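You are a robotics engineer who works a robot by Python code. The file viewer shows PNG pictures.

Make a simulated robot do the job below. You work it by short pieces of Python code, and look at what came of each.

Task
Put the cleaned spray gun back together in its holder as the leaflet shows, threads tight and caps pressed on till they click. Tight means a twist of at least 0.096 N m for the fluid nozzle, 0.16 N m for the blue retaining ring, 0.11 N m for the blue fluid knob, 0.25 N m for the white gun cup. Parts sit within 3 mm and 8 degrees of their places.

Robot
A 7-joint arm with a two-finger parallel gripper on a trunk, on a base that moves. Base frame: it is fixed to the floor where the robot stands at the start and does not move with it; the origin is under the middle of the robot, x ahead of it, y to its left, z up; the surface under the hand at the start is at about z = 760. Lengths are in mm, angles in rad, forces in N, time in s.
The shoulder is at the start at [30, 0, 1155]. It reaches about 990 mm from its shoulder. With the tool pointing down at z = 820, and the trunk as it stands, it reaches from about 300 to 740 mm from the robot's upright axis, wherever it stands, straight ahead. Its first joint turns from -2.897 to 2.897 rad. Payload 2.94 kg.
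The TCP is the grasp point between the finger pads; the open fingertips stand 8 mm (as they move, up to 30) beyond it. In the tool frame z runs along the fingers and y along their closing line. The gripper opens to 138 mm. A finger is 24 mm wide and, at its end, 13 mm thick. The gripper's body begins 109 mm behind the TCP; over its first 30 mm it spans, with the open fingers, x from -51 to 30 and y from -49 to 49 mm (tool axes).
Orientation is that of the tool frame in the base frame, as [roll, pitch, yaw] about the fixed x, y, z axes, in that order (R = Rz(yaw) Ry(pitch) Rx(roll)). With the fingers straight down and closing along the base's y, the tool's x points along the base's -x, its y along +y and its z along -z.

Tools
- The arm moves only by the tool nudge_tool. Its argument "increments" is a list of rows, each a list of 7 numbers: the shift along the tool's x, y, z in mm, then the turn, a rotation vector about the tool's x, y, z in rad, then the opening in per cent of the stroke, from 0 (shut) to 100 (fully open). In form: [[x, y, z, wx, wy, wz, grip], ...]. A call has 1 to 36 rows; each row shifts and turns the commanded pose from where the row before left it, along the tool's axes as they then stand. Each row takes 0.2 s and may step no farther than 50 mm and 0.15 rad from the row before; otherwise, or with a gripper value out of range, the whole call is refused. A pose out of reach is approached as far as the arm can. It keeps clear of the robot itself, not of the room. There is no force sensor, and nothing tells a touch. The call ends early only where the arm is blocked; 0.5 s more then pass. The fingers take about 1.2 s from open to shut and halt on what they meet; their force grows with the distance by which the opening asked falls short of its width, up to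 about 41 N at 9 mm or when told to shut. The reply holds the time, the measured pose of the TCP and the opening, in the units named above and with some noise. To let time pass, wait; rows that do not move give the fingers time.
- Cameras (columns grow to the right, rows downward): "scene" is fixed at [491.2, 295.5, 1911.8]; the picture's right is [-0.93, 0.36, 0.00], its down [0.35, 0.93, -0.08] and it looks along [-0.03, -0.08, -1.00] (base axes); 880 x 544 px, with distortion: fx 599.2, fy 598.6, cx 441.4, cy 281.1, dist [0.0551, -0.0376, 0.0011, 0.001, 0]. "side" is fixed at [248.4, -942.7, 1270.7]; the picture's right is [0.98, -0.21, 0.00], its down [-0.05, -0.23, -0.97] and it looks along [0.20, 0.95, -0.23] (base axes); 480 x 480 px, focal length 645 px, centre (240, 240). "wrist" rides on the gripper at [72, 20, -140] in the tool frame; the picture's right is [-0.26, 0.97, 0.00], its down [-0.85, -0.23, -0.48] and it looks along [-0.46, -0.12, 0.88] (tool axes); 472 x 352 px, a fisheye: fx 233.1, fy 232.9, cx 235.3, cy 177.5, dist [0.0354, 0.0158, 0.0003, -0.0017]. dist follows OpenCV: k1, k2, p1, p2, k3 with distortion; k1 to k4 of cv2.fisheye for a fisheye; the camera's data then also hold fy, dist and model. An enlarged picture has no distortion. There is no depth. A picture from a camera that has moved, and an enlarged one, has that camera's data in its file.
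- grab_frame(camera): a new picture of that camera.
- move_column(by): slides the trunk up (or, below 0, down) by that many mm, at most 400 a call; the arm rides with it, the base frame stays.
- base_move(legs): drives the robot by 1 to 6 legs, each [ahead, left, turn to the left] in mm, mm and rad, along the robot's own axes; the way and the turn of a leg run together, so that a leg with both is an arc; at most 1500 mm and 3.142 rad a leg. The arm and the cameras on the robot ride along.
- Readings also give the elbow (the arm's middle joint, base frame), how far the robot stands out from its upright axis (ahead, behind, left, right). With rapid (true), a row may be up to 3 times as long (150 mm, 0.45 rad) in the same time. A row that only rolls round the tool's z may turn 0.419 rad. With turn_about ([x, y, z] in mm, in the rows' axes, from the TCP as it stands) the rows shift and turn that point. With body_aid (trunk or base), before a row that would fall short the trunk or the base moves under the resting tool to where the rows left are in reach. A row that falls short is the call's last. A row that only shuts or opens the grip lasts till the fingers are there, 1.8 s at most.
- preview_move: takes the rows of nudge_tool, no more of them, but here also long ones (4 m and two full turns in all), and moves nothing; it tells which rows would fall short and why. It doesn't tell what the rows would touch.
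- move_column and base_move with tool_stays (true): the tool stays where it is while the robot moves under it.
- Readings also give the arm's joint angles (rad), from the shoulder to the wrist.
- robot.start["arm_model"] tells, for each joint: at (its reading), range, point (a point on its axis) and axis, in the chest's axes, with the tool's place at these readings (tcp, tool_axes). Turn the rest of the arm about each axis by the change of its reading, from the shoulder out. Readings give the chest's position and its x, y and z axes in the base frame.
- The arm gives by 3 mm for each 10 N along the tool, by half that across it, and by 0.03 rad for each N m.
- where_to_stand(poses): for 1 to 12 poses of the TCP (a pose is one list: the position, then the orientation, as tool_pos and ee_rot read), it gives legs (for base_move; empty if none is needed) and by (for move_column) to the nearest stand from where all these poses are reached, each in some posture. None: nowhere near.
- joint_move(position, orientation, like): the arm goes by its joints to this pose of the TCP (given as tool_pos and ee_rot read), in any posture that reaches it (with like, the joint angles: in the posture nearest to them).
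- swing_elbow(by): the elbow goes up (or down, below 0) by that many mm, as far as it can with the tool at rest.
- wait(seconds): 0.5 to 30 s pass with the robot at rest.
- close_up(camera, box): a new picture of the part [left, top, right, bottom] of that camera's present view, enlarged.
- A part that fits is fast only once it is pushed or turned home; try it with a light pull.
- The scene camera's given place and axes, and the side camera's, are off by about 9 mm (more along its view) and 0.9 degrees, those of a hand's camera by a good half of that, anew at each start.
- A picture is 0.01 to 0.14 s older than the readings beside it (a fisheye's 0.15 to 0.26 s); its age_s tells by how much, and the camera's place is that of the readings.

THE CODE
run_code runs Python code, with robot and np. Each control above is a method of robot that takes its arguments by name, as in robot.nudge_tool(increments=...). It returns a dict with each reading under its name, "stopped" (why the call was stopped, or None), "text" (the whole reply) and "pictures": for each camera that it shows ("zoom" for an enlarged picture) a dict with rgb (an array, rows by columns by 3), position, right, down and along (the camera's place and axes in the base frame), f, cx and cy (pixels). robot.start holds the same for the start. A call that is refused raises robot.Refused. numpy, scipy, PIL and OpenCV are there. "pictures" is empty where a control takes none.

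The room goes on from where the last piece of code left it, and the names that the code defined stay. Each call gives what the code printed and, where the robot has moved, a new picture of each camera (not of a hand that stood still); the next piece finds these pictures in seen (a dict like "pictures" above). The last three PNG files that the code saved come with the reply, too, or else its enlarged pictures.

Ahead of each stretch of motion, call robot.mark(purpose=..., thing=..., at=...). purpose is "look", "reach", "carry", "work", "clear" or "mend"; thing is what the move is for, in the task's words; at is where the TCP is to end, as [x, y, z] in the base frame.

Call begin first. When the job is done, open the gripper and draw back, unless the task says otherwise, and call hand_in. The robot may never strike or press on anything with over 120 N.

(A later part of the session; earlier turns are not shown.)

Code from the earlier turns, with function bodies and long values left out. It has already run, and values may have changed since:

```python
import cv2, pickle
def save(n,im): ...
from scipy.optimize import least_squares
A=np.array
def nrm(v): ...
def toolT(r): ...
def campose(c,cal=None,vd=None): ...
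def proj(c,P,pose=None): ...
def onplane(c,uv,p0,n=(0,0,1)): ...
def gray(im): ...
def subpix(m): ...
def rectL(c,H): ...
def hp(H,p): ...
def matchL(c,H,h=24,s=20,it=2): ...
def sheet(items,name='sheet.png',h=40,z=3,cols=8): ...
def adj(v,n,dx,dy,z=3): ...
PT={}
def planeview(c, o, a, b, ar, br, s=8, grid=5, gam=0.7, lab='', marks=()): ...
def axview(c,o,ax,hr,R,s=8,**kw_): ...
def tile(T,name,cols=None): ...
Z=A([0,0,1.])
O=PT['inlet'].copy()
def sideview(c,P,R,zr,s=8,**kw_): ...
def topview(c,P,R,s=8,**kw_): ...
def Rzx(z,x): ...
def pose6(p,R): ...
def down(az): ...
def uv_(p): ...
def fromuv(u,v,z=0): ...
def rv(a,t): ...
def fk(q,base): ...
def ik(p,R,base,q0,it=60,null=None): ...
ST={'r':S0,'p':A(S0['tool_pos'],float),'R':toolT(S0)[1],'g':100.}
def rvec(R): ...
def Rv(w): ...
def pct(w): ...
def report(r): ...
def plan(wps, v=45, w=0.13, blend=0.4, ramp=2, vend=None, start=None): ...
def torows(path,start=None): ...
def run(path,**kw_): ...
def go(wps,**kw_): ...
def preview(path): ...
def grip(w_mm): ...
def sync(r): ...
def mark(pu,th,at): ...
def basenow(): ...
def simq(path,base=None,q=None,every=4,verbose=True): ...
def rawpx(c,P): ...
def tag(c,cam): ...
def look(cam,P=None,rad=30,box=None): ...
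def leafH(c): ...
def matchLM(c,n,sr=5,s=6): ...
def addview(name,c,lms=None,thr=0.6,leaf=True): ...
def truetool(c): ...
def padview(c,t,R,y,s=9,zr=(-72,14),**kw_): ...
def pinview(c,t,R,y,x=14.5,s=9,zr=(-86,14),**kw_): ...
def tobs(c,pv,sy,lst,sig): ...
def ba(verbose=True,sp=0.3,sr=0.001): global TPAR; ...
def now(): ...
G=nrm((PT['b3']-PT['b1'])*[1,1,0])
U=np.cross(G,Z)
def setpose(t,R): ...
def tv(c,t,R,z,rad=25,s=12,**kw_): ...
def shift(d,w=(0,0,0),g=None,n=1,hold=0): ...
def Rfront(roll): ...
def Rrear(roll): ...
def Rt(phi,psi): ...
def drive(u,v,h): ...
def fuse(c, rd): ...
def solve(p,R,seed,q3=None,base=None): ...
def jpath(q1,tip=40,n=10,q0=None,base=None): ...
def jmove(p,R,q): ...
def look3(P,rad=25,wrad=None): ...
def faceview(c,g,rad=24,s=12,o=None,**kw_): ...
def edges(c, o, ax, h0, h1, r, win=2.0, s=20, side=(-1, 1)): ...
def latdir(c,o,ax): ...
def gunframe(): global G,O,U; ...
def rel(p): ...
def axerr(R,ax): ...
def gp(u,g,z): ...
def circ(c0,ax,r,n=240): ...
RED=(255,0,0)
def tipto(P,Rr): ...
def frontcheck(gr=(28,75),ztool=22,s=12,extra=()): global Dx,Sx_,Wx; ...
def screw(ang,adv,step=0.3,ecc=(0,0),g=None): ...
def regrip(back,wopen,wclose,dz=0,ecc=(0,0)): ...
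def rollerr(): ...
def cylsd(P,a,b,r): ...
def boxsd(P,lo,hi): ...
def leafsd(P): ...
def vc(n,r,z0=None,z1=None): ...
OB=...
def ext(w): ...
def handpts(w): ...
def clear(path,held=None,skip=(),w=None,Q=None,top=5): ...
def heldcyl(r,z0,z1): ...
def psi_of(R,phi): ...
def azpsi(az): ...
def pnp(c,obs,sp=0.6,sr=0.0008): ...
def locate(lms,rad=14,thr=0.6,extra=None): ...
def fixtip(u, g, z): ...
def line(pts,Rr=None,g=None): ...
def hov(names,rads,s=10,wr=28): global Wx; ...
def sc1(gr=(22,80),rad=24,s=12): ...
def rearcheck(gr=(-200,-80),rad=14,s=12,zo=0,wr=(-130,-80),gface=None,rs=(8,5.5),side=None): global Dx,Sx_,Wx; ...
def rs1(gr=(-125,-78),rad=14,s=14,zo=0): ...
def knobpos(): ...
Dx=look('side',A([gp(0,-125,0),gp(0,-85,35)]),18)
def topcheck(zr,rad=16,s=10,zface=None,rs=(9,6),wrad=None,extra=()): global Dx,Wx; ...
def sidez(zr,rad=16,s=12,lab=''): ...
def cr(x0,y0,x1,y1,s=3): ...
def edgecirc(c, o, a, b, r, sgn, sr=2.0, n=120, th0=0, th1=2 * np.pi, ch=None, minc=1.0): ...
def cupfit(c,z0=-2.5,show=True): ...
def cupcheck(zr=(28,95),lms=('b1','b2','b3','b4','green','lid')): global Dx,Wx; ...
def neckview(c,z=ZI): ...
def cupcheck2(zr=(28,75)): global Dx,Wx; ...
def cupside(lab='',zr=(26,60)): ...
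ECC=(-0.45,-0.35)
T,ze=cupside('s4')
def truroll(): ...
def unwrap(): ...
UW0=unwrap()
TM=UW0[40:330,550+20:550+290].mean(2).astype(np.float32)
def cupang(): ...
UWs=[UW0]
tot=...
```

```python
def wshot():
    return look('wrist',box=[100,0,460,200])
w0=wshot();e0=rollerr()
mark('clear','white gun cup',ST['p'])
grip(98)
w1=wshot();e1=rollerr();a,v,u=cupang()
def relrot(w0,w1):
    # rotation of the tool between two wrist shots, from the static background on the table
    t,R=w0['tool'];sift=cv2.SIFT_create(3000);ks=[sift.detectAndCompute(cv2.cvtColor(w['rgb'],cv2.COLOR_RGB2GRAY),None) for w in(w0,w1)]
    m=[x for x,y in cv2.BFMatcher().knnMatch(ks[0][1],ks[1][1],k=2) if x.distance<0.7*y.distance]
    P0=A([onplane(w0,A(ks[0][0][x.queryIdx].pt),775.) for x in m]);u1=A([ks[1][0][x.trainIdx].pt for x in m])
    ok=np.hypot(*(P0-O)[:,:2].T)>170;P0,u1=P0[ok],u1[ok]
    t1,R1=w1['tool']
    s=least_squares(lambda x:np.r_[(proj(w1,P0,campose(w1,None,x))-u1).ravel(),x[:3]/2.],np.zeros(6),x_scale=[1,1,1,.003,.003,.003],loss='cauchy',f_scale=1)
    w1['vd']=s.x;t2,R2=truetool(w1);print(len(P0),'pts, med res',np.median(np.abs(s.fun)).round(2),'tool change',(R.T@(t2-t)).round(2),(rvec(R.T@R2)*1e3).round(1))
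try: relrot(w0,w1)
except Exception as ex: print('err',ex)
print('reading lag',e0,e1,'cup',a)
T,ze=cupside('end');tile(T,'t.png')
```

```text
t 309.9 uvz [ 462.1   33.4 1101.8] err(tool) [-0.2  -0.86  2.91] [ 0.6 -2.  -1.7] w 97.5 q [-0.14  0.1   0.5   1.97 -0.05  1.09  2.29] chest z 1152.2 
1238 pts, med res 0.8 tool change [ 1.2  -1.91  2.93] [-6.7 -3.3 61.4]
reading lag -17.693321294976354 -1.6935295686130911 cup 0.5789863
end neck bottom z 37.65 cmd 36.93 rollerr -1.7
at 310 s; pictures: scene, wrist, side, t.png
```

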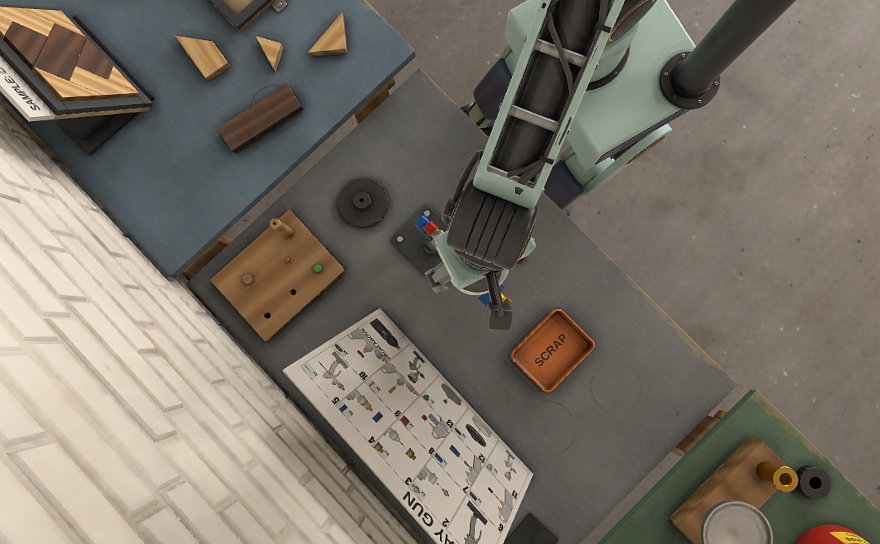

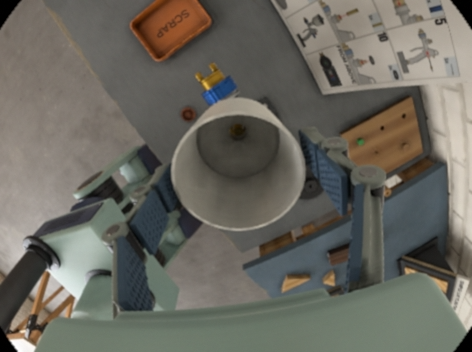

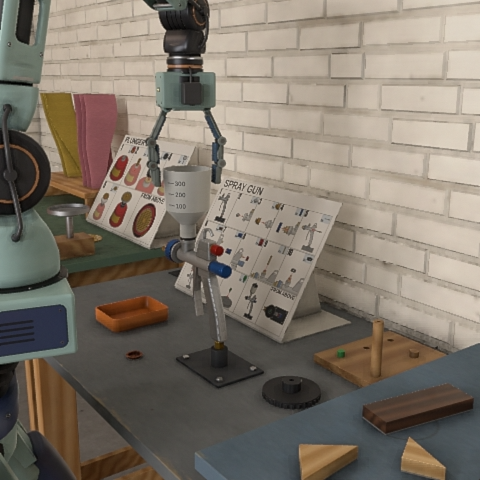

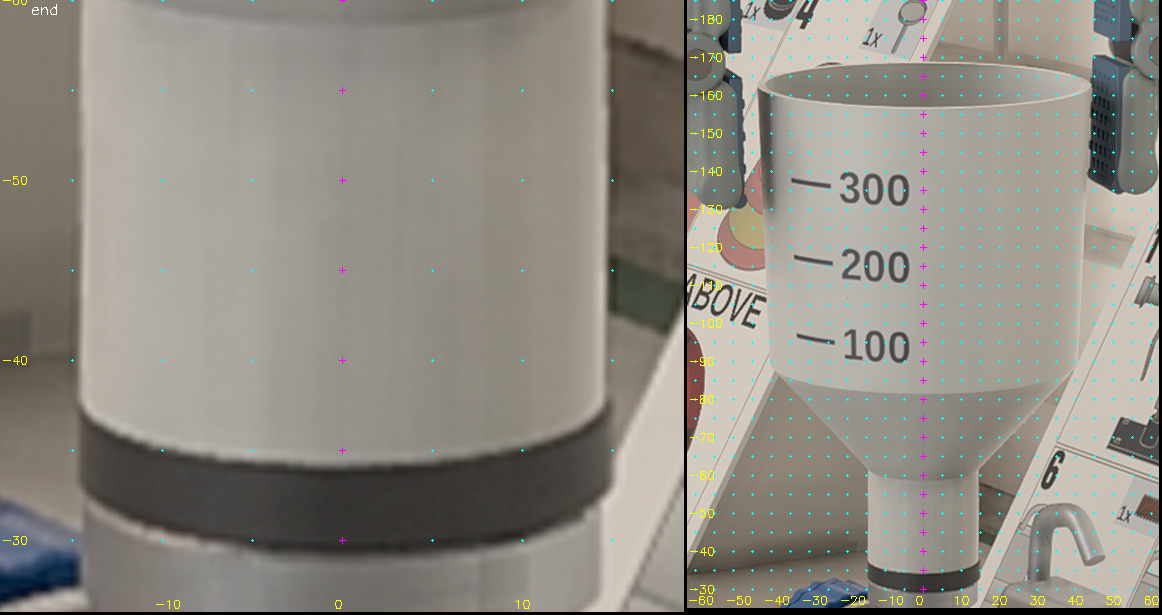

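```python
ZR=37.65+125
OB['cupgun']=lambda P:np.maximum(np.hypot(*(P-O)[:,:2].T)-np.interp(P[:,2]-O[2],[37,61,89,163],[14.5,14.5,41,44]),np.abs(P[:,2]-(O[2]+100))-62.7)
Lc=PT['lid']
Sl=look('scene',Lc-Z*15,58);Dl=look('side',Lc-Z*12,58)
ml=[(circ(Lc,Z,16),RED),(circ(Lc,Z,4),RED),(circ(Lc-Z*15,Z,48),RED),(circ(Lc-Z*15,Z,16),RED),(circ(Lc-Z*26,Z,48),RED)]
tile([topview(Sl,Lc-Z*15,55,s=7,marks=ml,gam=0.5),sideview(Dl,Lc,55,(-20,60),s=9,marks=ml,gam=0.5)],'t.png')
Rl=Rt(0,-np.pi/2);pl=Lc-Z*13.3+Z*29.8
wps=[(ST['p']+Z*48,ST['R'],pct(97),18),(gp(15,-125,205),Rt(0,-0.3),pct(80),45),(pl+Z*190+G*15,Rt(0,-1.1),pct(50),45),(pl+Z*40,Rl,pct(46),42),(pl+Z*24,Rl,pct(46),8)]
path=plan(wps,w=0.145);Q=simq(path);clear(path,Q=Q,top=7);r_=preview(path)
```

```text
0 [ 462.9   33.4 1110.7] [-0.14  0.09  0.5   1.95 -0.05  1.11  2.28] elbow [ 161.1  -96.1 1508.1] 
4 [ 467.6   -6.6 1151.9] [-0.06  0.02  0.45  1.9  -0.01  1.22  1.95] elbow [ 139.6  -98.3 1511.3] 
8 [ 482.4 -116.6 1116.2] [ 0.09  0.06  0.32  1.96 -0.02  1.12  1.1 ] elbow [ 152.4 -113.5 1509.6] 
12 [ 497.8 -197.7 1001.4] [ 0.23  0.29  0.28  2.05 -0.11  0.82  0.4 ] elbow [ 221.9 -158.2 1487.8] 
16 [ 500.1 -223.2  849.7] [ 0.26  0.64  0.26  2.07 -0.35  0.46  0.04] elbow [ 314.7 -214.7 1420.3] 
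19 [ 500.1 -224.1  827.1] [ 0.24  0.7   0.23  2.07 -0.38  0.42  0.04] elbow [ 329.1 -218.5 1406.3] 
clearance [((4.8, 1), 'cupgun'), ((24.0, 19), 'lid'), ((37.0, 19), 'table'), ((56.0, 19), 'plate'), ((75.0, 12), 'needle'), ((80.7, 11), 'stud'), ((81.4, 10), 'hook')] rows 20
20 rows; every row is in reach
at 310 s; pictures: scene, wrist, side, t.png
```

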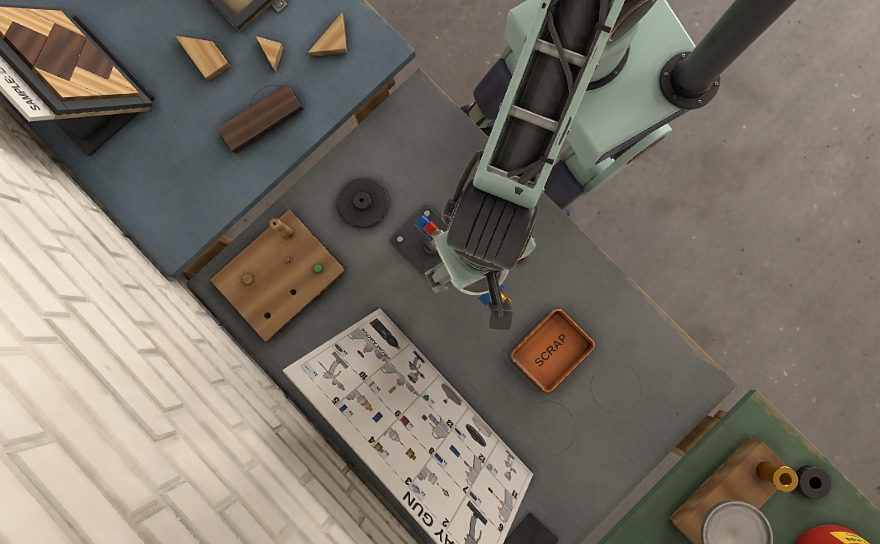

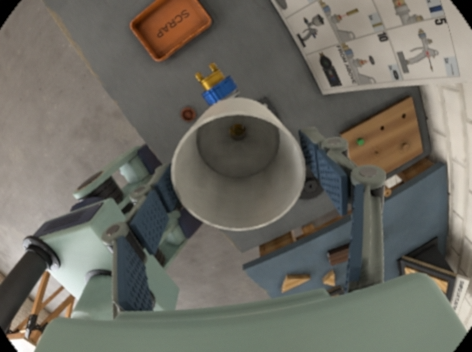

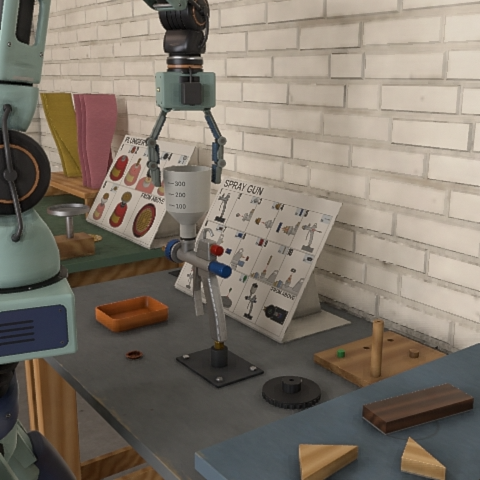

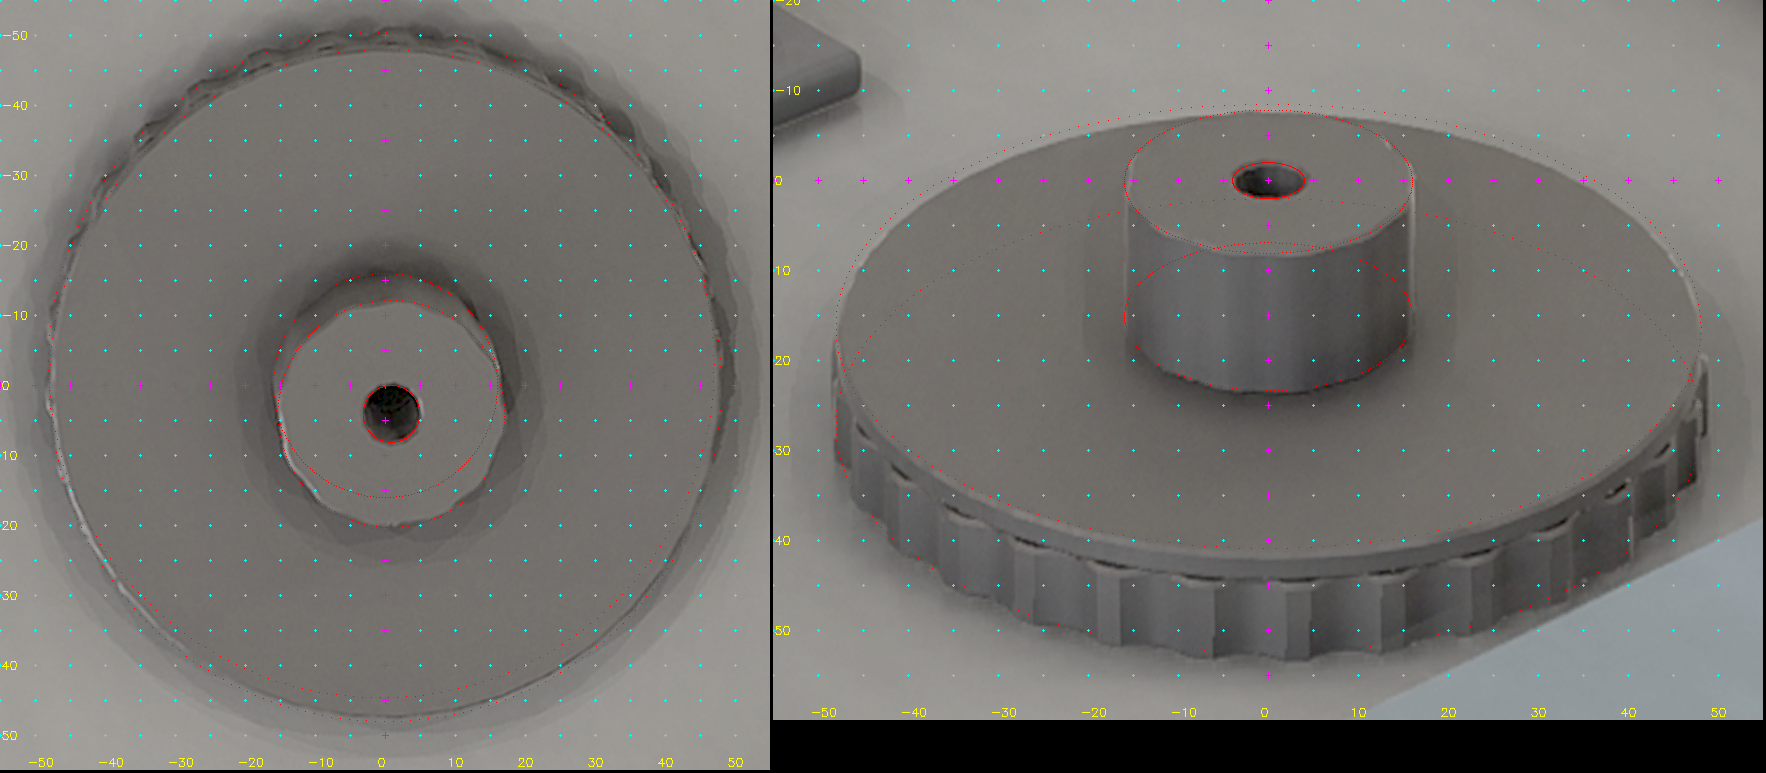

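```python
pl=Lc-Z*14.2+Z*29.8
wps=[(ST['p']+Z*56,ST['R'],pct(98),20),(gp(15,-125,208),Rt(0,-0.3),pct(80),45),(pl+Z*190+G*15,Rt(0,-1.1),pct(50),45),(pl+Z*40,Rl,pct(46),42),(pl+Z*24,Rl,pct(46),8)]
path=plan(wps,w=0.145)
mark('reach','black lid',pl)
run(path)
Wx=fuse(look('wrist',Lc-Z*8,56),toolT(ST['r']));t,R=Wx['tool'];zz=t[2]-Lc[2]
Sc=look('scene',O+Z*ZR,56);Dc=look('side',O+Z*(ZR-10),56)
mr=[(circ(O+Z*ZR,Z,44),RED),(circ(O+Z*ZR,Z,42),RED)]
tile([tv(Wx,t,R,zz,rad=28,s=11,gam=0.5,marks=[(circ(t+R@A([0,0,zz]),R[:,2],x),RED) for x in (16,4)]),topview(Sc,O+Z*ZR,50,s=7,marks=mr),sideview(Dc,O+Z*ZR,50,(-20,30),s=7,marks=mr)],'t.png');print(zz,(ST['R'].T@(t-ST['p'])).round(2),(rvec(ST['R'].T@R)*1e3).round(1))
print(edgecirc(Sc,O+Z*ZR,U,G,44,0,sr=1.2), edgecirc(Wx,t+R@A([0,0,zz]),R[:,0],R[:,1],4,1,sr=2.5))
```

```text
t 314.4 uvz [ 499.1 -224.6  824.5] err(tool) [ 1.07 -0.54  1.75] [-5.6 -4.   4.9] w 45.6 q [ 0.27  0.71  0.26  2.07 -0.42  0.41  0.08] chest z 1152.5 
37.54778064683171 [ 1.64 -1.14  2.05] [-5.7 -3.   5.7]
(array([ 0.37 , -0.147]), np.float64(43.91567268995288), 0.045491249532830125, 113) (array([-0.49 , -0.382]), np.float64(3.9299116937632186), 0.04776705815407367, 100)
at 314 s; pictures: scene, wrist, side
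```

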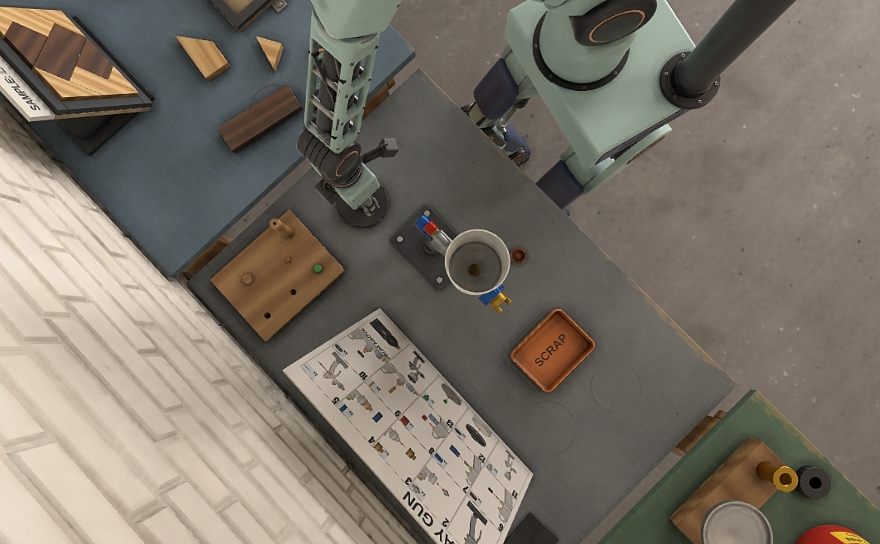

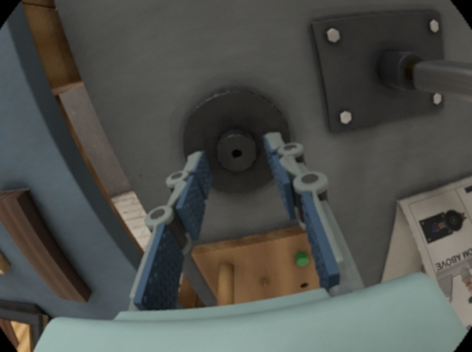

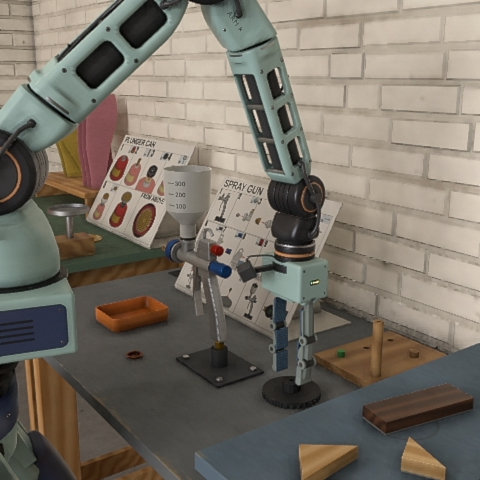

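View /workdir/runs/start0/t.png

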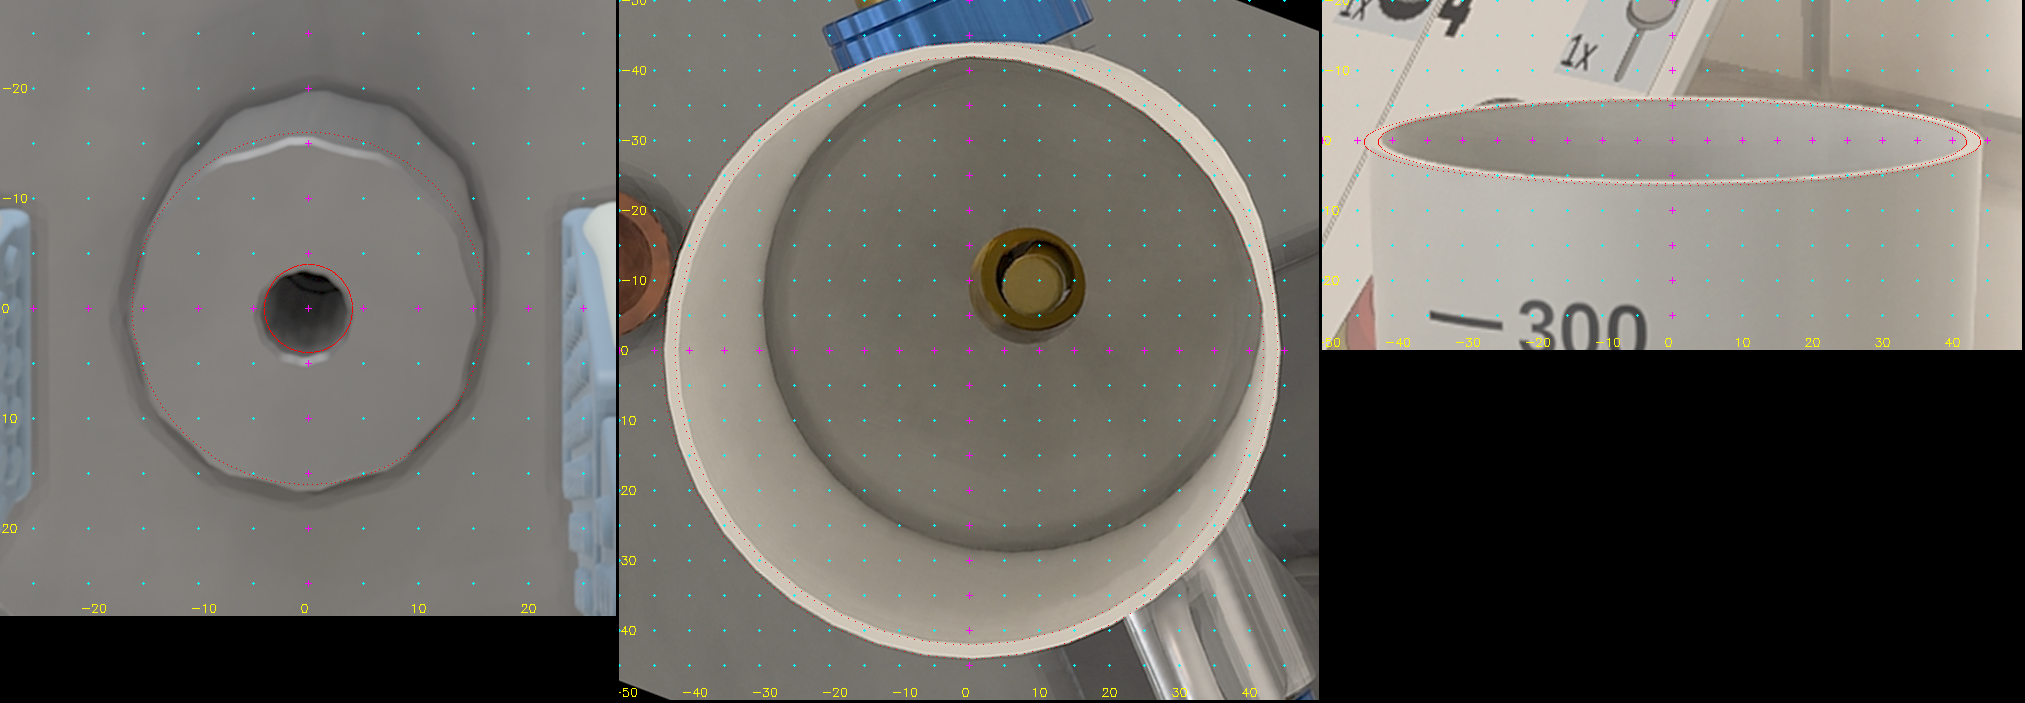

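```python
c,t,R=locate(['b1','b2','b3','b4','lid','green'])
print('tilt',(A([R[:,2]@U,R[:,2]@G])*1e3).round(1),'lid in tool',(R.T@(Lc-t)).round(2))
save('t2.png',tv(c,t,R,t[2]-Lc[2],rad=24,s=10,gam=0.5,marks=[(circ(Lc,Z,x),RED) for x in (16,4)]))
```

```text
['b1', 'b2', 'b3', 'b4', 'lid', 'green']
vd [ 0.18  1.88  0.47 -0.08 -0.19  0.02] res [1.8 0.8 0.4 0.5 1.5 1.2]
true-cmd [0.73 0.52 1.58] [-5.6 -3.2  5.6]
tilt [3.2 5.6] lid in tool [-0.61 -0.73 38.02]
at 314 s; pictures: t2.png
```

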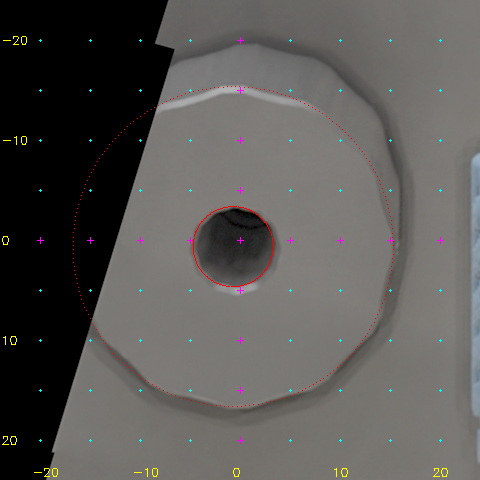

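```python
setpose(t,R)
go([(pl+Z*9,Rl,pct(42),7),(pl,Rl,pct(40),6)])
c,t,R=locate(['b1','b2','b3','b4','lid','green'],extra=[Lc-G*20])
print('before: tilt',(A([R[:,2]@U,R[:,2]@G])*1e3).round(1),'lid in tool',(R.T@(Lc-t)).round(2))
e=R.T@(Lc-t)
if np.hypot(e[0],e[1])<2.2:
    grip(22)
    c,t,R=locate(['b1','b2','b3','b4','green'],extra=[Lc-G*50,Lc-U*50,Lc+U*50])
    zz=t[2]-Lc[2]
    print('after: tilt',(A([R[:,2]@U,R[:,2]@G])*1e3).round(1),zz,edgecirc(c,t+R@A([0,0,zz]),R[:,0],R[:,1],4,1,sr=2.5))
Dl=look('side',Lc-Z*5,58)
tile([tv(c,t,R,t[2]-Lc[2],rad=24,s=12,gam=0.5,marks=[(circ(t+R@A([0,0,t[2]-Lc[2]]),Z,x),RED) for x in (16,4)]),sideview(Dl,Lc,55,(-20,58),s=8,marks=ml,gam=0.5)],'t.png')
```

```text
t 316.4 uvz [ 500.  -225.1  803.4] err(tool) [ 0.19 -1.03 -1.15] [ 4.6 -2.  -3.1] w 40.3 q [ 0.23  0.76  0.22  2.06 -0.44  0.36  0.1 ] chest z 1152.5 
['b1', 'b2', 'b3', 'b4', 'lid']
vd [ 0.67  0.8  -0.28 -0.19 -0.27 -0.29] res [1.2 1.1 0.6 0.1 0.6]
true-cmd [-0.09 -0.83 -0.97] [ 5.2 -2.4 -1.7]
before: tilt [ 2.4 -5.2] lid in tool [ 0.12  0.92 16.57]
t 317.2 uvz [ 499.9 -225.   803.5] err(tool) [ 0.28 -0.99 -1.25] [ 4.6 -2.  -3.1] w 31.9 q [ 0.23  0.76  0.22  2.06 -0.44  0.36  0.1 ] chest z 1152.5 
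['b1', 'b2', 'b3', 'b4']
vd [ 0.69  0.81 -0.31 -0.22 -0.21 -0.32] res [0.9 1.3 0.4 0.3]
true-cmd [-0.06 -0.79 -0.98] [ 5.1 -2.3 -1.7]
after: tilt [ 2.3 -5.1] 16.579227424590613 (array([-0.044, -0.085]), np.float64(3.9574752559304343), 0.04848706404202563, 105)
at 317 s; pictures: scene, wrist, side, t.png
```

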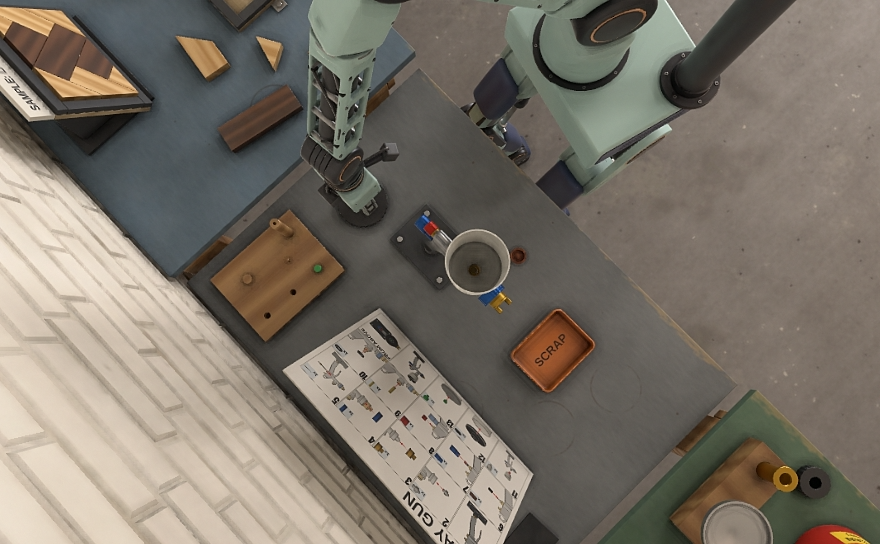

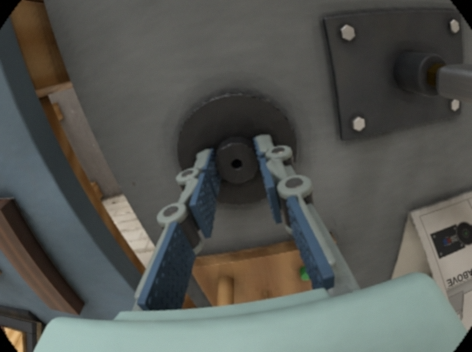

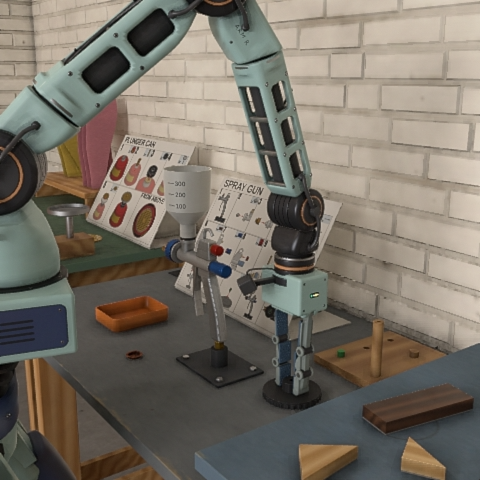

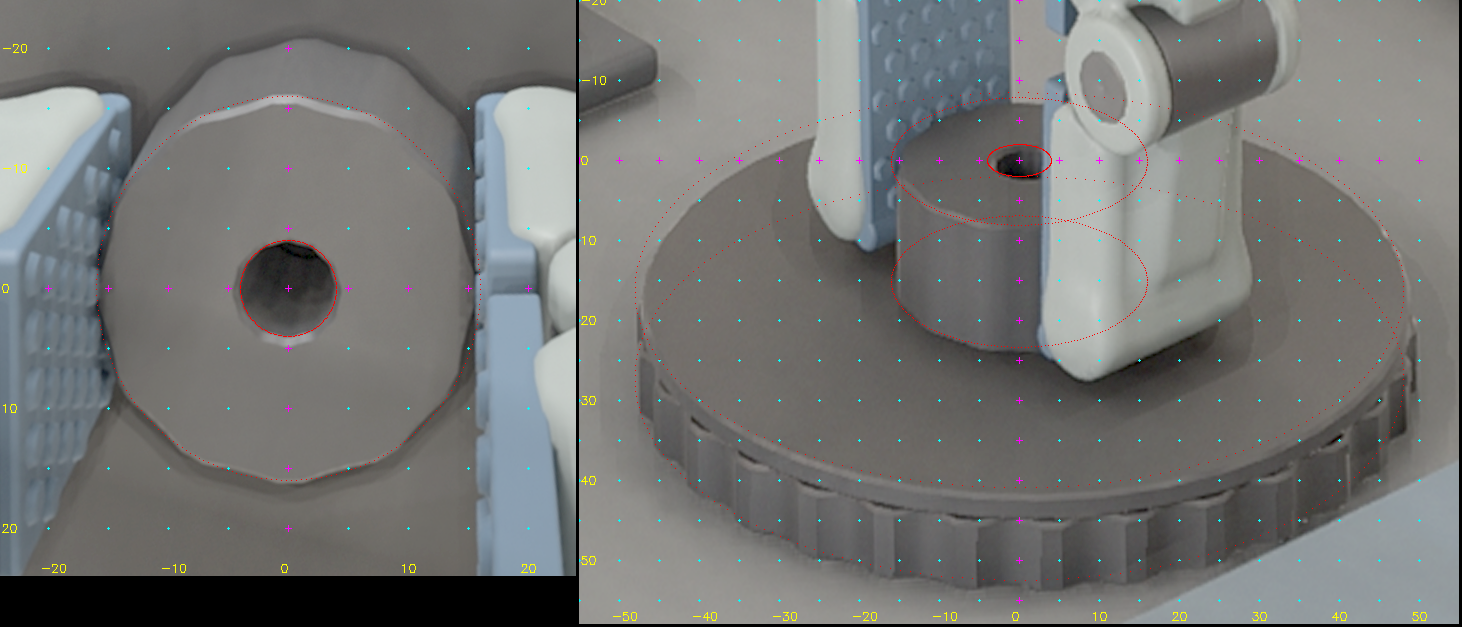

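```python
del OB['lid']
setpose(t,R);TIP=A([0,-0.1,42.8])
HL=np.vstack([heldcyl(49,32.5,42.8),heldcyl(25,42,42.8)]);cu,cg=0.3,-0.1
wps=[(t+Z*18,Rl,None,9),(t+Z*200+G*15,Rl,None,45),(tipto(gp(12,-120,ZR+36),Rl),Rl,None,45),(tipto(gp(cu,cg,ZR+30),Rl),Rl,None,35),(tipto(gp(cu,cg,ZR+16),Rl),Rl,None,12),(tipto(gp(cu,cg,ZR+4),Rl),Rl,None,6)]
path=plan(wps);Q=simq(path);clear(path[:-4],Q=Q,held=HL,w=32,top=6);pv=preview(path)
def lidcheck(lab=''):
    global Dx,Wx
    c,t,R=locate(['b1','b2','b3','b4','green'],extra=[O+Z*ZR-U*50,O+Z*ZR+G*50,O+Z*ZR-G*50]);Wx=c
    print('pnp tip',rel(t+R@TIP)-[0,0,ZR],'cmd',rel(ST['p']+ST['R']@TIP)-[0,0,ZR],'tilt',(A([R[:,2]@U,R[:,2]@G])*1e3).round(1))
    Dx=look('side',O+Z*(ZR+3),56);bd=nrm(np.cross(O-campose(Dx)[0],Z))
    ms=[(circ(O+Z*89.5,Z,41),RED),(circ(t+R@TIP,R[:,2],49),(0,128,255))]
    tile([planeview(Dx,O+Z*ZR,bd,-Z,(-54,54),(-34,16),12,lab=lab,gam=0.6),planeview(c,O+Z*89.5,U,-G,(-65,0),(-50,50),6,marks=ms)],'t.png')
    return c,t,R
if 'every row is in reach' in pv['text']:
    mark('carry','black lid',tipto(gp(cu,cg,ZR-8),Rl))
    run(path);c,t,R=lidcheck()
```

```text
0 [ 500.2 -224.8  806.2] [ 0.24  0.75  0.22  2.06 -0.44  0.37  0.1 ] elbow [ 341.7 -223.2 1392.3] 
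4 [ 500.2 -217.8  907. ] [ 0.35  0.52  0.37  2.08 -0.32  0.6   0.01] elbow [ 275.9 -209.5 1449.7] 
8 [ 491.1 -166.  1068.9] [ 0.4   0.17  0.53  2.   -0.1   1.   -0.06] elbow [ 179.6 -144.9 1502.6] 
12 [ 472.3  -60.8 1182.5] [ 0.29 -0.01  0.65  1.85  0.01  1.31  0.11] elbow [ 127.7  -99.6 1512.8] 
16 [ 463.    32.5 1166.9] [ 0.16  0.05  0.78  1.84 -0.04  1.27  0.4 ] elbow [ 145.1  -99.5 1510.9] 
19 [ 463.    32.5 1154.6] [ 0.15  0.06  0.79  1.87 -0.04  1.23  0.41] elbow [ 148.6 -100.8 1510.5] 
clearance [((2.1, 0), 'table'), ((26.9, 15), 'cupgun'), ((38.9, 1), 'plate'), ((62.2, 7), 'needle'), ((64.7, 9), 'hook'), ((65.3, 8), 'stud')] rows 16
20 rows; every row is in reach
t 321.7 uvz [ 464.6   32.7 1152.9] err(tool) [-1.57  0.2   1.73] [ 0.6  4.  -1.1] w 31.9 q [ 0.11  0.06  0.74  1.87 -0.04  1.23  0.4 ] chest z 1152.2 
Traceback (most recent call last):
  File "code155", line 8, in lidcheck
    c,t,R=locate(['b1','b2','b3','b4','green'],extra=[O+Z*ZR-U*50,O+Z*ZR+G*50,O+Z*ZR-G*50]);Wx=c
          ~~~~~~^^^^^^^^^^^^^^^^^^^^^^^^^^^^^^^^^^^^^^^^^^^^^^^^^^^^^^^^^^^^^^^^^^^^^^^^^^^
  File "code50", line 8, in locate
    c=fuse(look('wrist',Ps,rad),toolT(ST['r']));obs=[];us=[]
           ~~~~^^^^^^^^^^^^^^^^
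  File "code14", line 95, in look
    return tag(mosaic(cam,box,w,h,f={'scene':3600,'side':3870,'wrist':1400}[cam]),cam)
               ~~~~~~^^^^^^^^^^^^^^^^^^^^^^^^^^^^^^^^^^^^^^^^^^^^^^^^^^^^^^^^^^^^
  File "code5", line 15, in mosaic
    zs.append(cu(cam,[round(x),round(y),round(x)+w,round(y)+h]))
              ~~^^^^^^^^^^^^^^^^^^^^^^^^^^^^^^^^^^^^^^^^^^^^^^^
TypeError: 'float' object is not callable
at 322 s; pictures: scene, wrist, side
```

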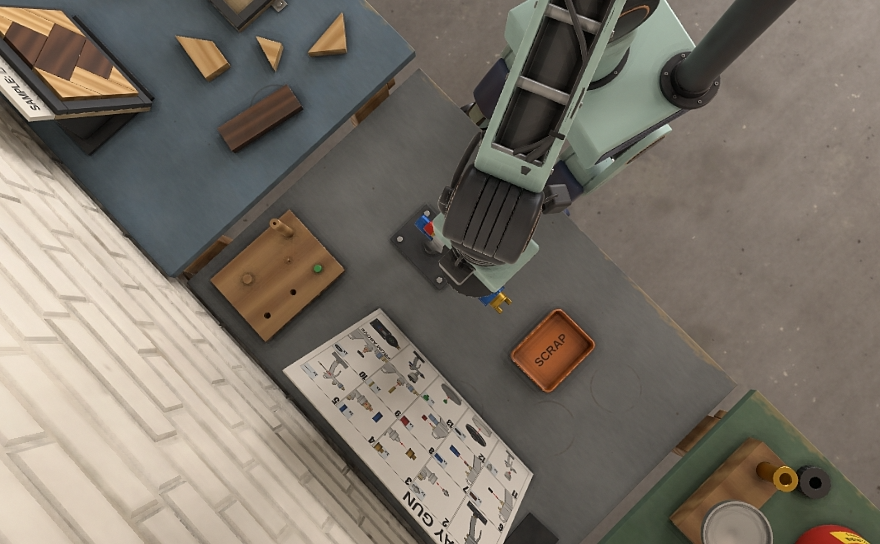

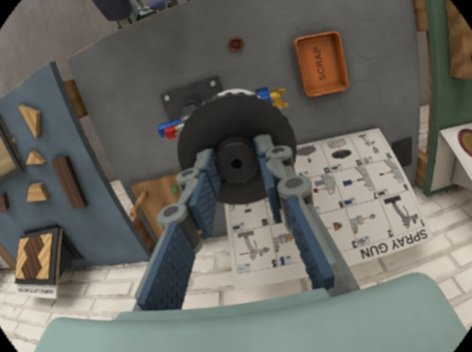

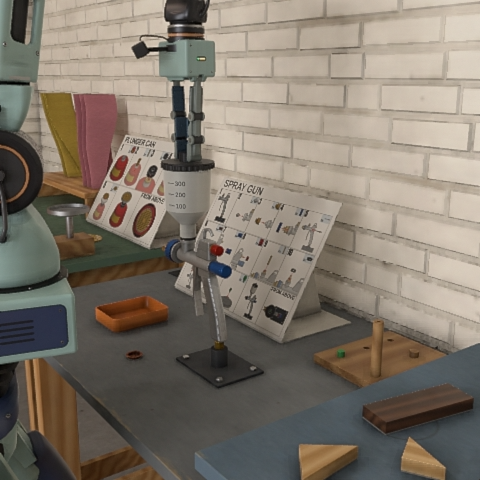

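```python
def cu(cam,box): return robot.close_up(camera=cam,box=[float(x) for x in box])['pictures']['zoom']
CU,CG=0.3,-0.1
c,t,R=lidcheck()
```

```text
['b1', 'b3', 'green']
vd [ 0.64  0.1  -0.01  0.05 -0.29  0.48] res [0.6 0.4 1. ]
true-cmd [-1.4  -0.52  1.59] [-0.2  3.1 -1.9]
pnp tip [ 1.56 -0.61  2.41] cmd [ 0.3 -0.1  4. ] tilt [-3.1  0.2]
at 322 s; pictures: t.png
```

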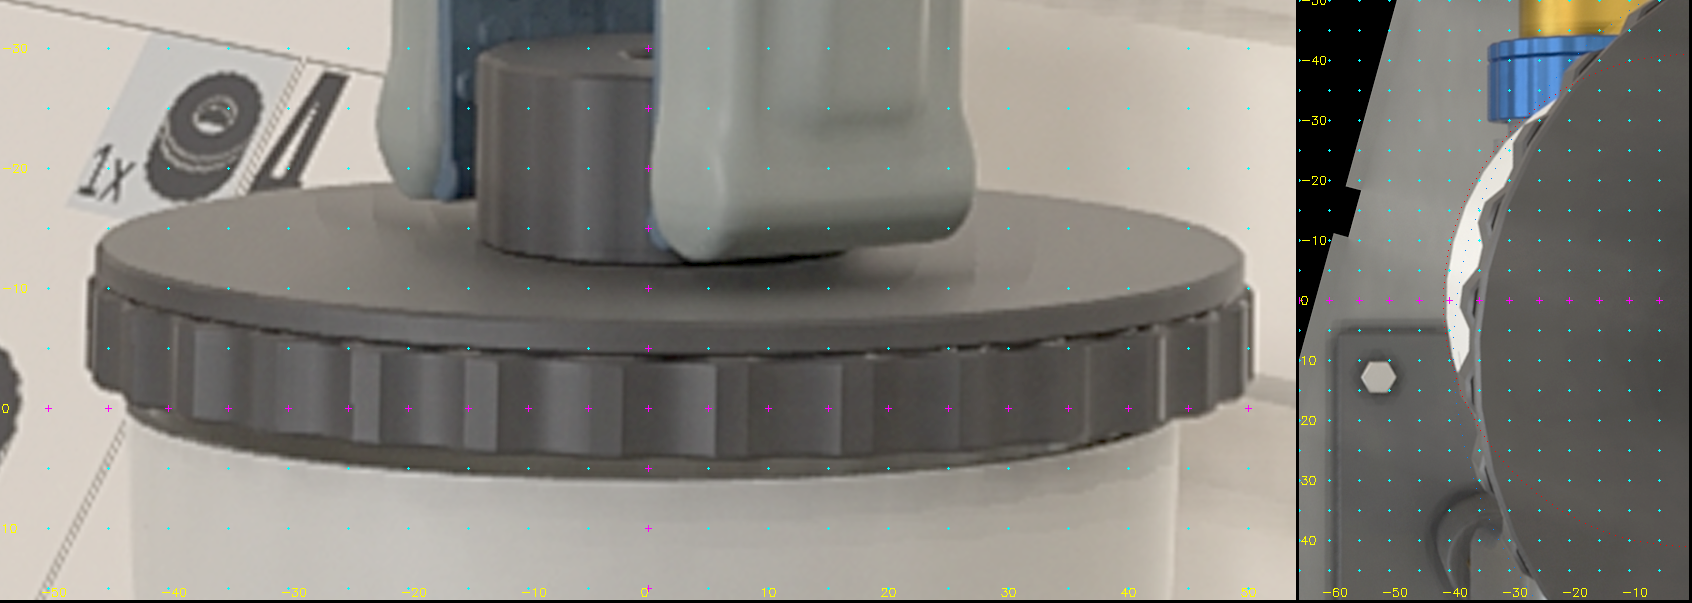

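```python
fixtip(1.6,-0.6,ZR+2.6)
line([(1.1,-0.4,ZR+2.2),(0.6,-0.2,ZR+1.5),(0.45,-0.15,ZR+0.7)])
c,t,R=lidcheck()
```

```text
t 322.5 uvz [ 462.3   33.7 1150.3] err(tool) [0.87 1.24 1.03] [ 0.6  4.  -1.1] w 31.9 q [ 0.1   0.06  0.74  1.88 -0.04  1.23  0.4 ] chest z 1152.2 
['b1', 'b3', 'green']
vd [ 1.59 -0.5   0.36 -0.42 -0.76  0.39] res [0.5 0.7 0.7]
true-cmd [-0.16  0.54  0.07] [ 1.4  2.6 -2.3]
pnp tip [0.5  0.33 0.63] cmd [ 0.45 -0.15  0.7 ] tilt [-2.6 -1.4]
at 322 s; pictures: scene, wrist, side, t.png
```

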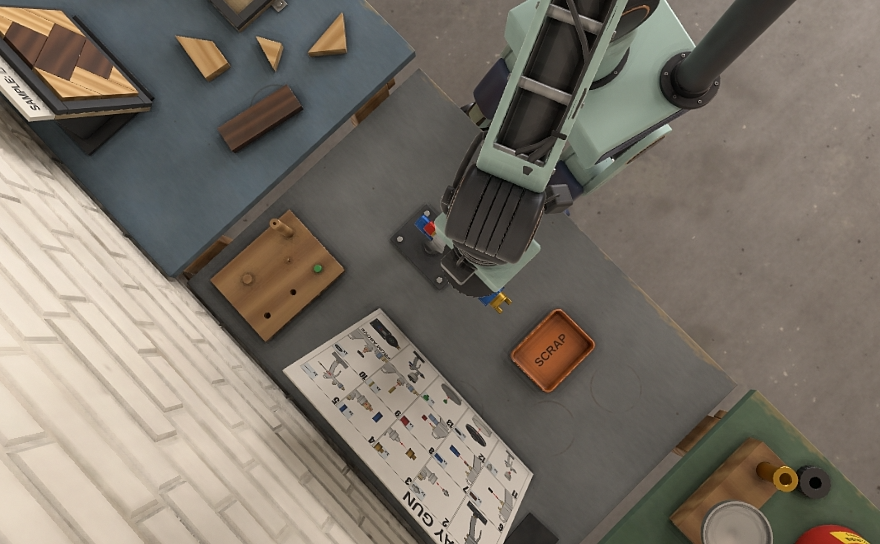

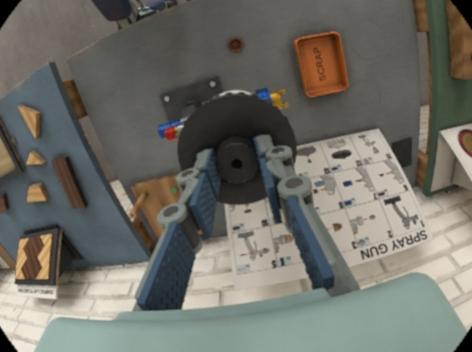

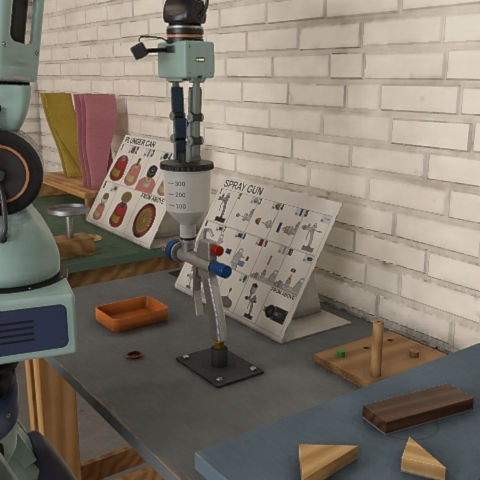

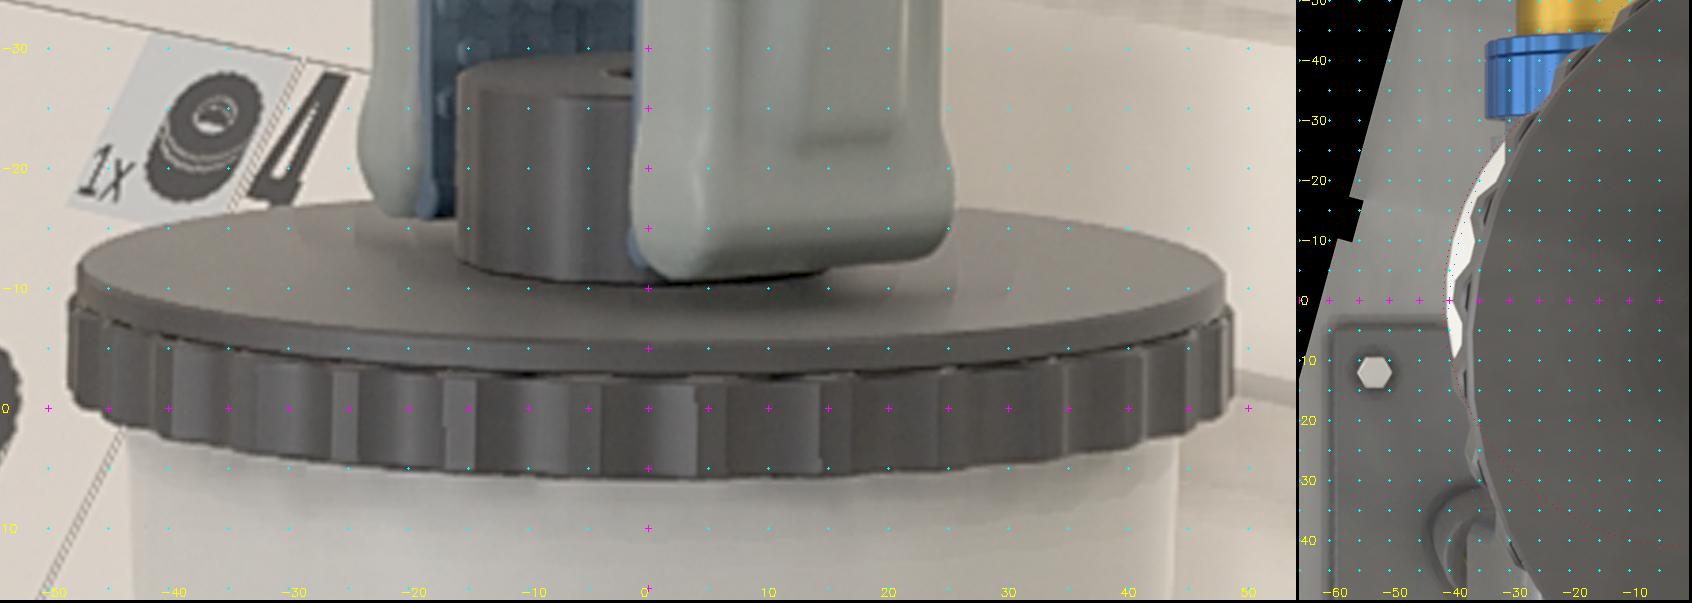

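```python
def lidz(lab=''):
    Dx=look('side',O+Z*(ZR+3),56);bd=nrm(np.cross(O-campose(Dx)[0],Z));p,_=campose(Dx);a0=np.arctan2(*(p-O)[[1,0]])
    out=[]
    for da in(-0.9,0,0.9):
        th=a0+da+np.linspace(-0.15,0.15,41);zz=np.arange(-14,6,0.05)
        P=O+np.stack([48.0*np.cos(th)+0*zz[:,None]+0.3,48.0*np.sin(th)+0*zz[:,None],ZR+zz[:,None]+0*th],-1);uv=proj(Dx,P).astype(np.float32)
        I=cv2.remap(Dx['rgb'],uv[...,0],uv[...,1],cv2.INTER_CUBIC).astype(float).mean(2).mean(1);g=np.gradient(cv2.GaussianBlur(I[:,None],(0,0),3)[:,0]);out.append(zz[g.argmin()])
    print(lab,'skirt z (l,c,r)',np.round(out,2),'cmd %.2f'%(rel(ST['p']+ST['R']@TIP)[2]-ZR))
    return planeview(Dx,O+Z*ZR,bd,-Z,(-54,54),(-30,20),8,lab=lab,gam=0.6)
a0=lidz('at rim')
line([(0.45,-0.2,ZR-0.2),(0.45,-0.2,ZR-1.5),(0.45,-0.2,ZR-2.8),(0.45,-0.2,ZR-3.6)])
a1=lidz('in');tile([a0,a1],'t.png')
```

```text
at rim skirt z (l,c,r) [1.35 0.9  0.85] cmd 0.70
t 323.5 uvz [ 463.    32.1 1147.2] err(tool) [ 0.15 -0.33 -0.17] [ 0.6  4.  -1.1] w 31.9 q [ 0.1   0.06  0.74  1.89 -0.04  1.21  0.4 ] chest z 1152.2 
in skirt z (l,c,r) [-3.2  -3.5  -3.65] cmd -3.60
at 324 s; pictures: scene, wrist, side, t.png
```

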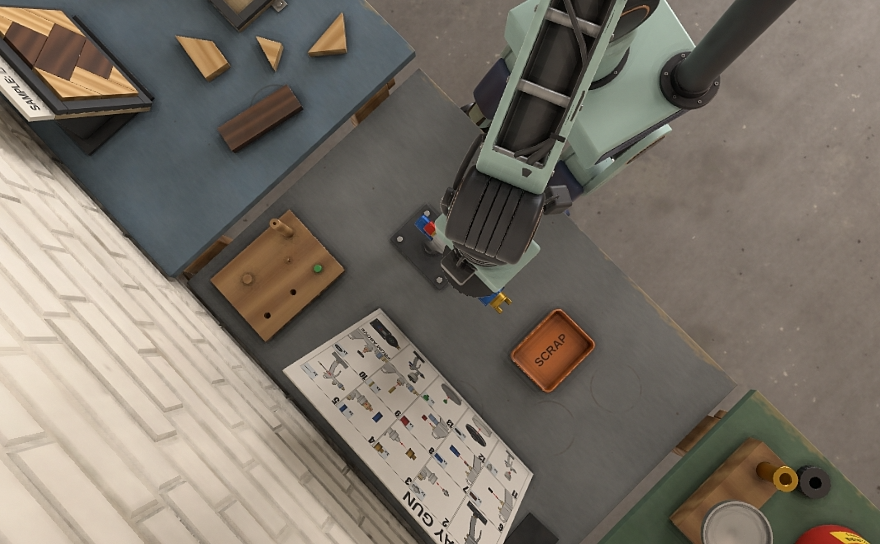

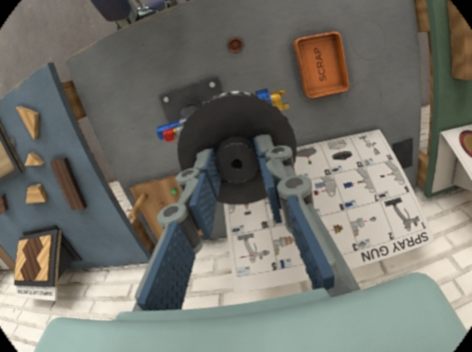

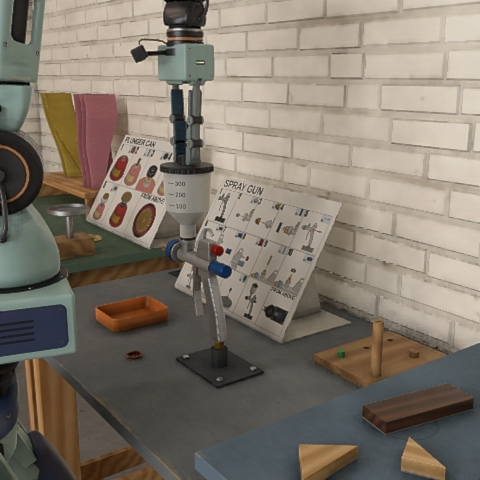

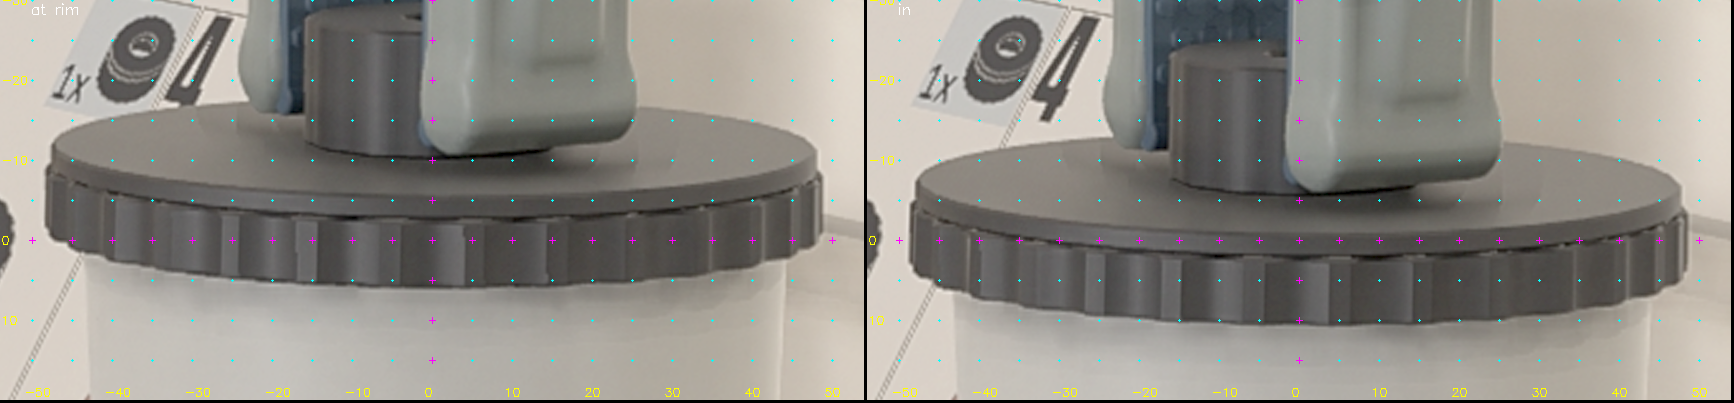

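```python
mark('work','black lid',tipto(gp(0.45,-0.2,ZR-8),Rl))
line([(0.45,-0.2,ZR-5),(0.45,-0.2,ZR-6.5),(0.45,-0.2,ZR-8),(0.45,-0.2,ZR-9)])
a1=lidz('light');tile([a1],'t.png')
```

```text
t 324.4 uvz [ 463.    32.  1143.9] err(tool) [ 0.19 -0.42 -2.27] [ 4.6 -2.  -3.1] w 31.9 q [ 0.1   0.06  0.74  1.89 -0.05  1.2   0.41] chest z 1152.3 
light skirt z (l,c,r) [-6.15 -6.35 -6.25] cmd -9.00
at 324 s; pictures: scene, wrist, side, t.png
```

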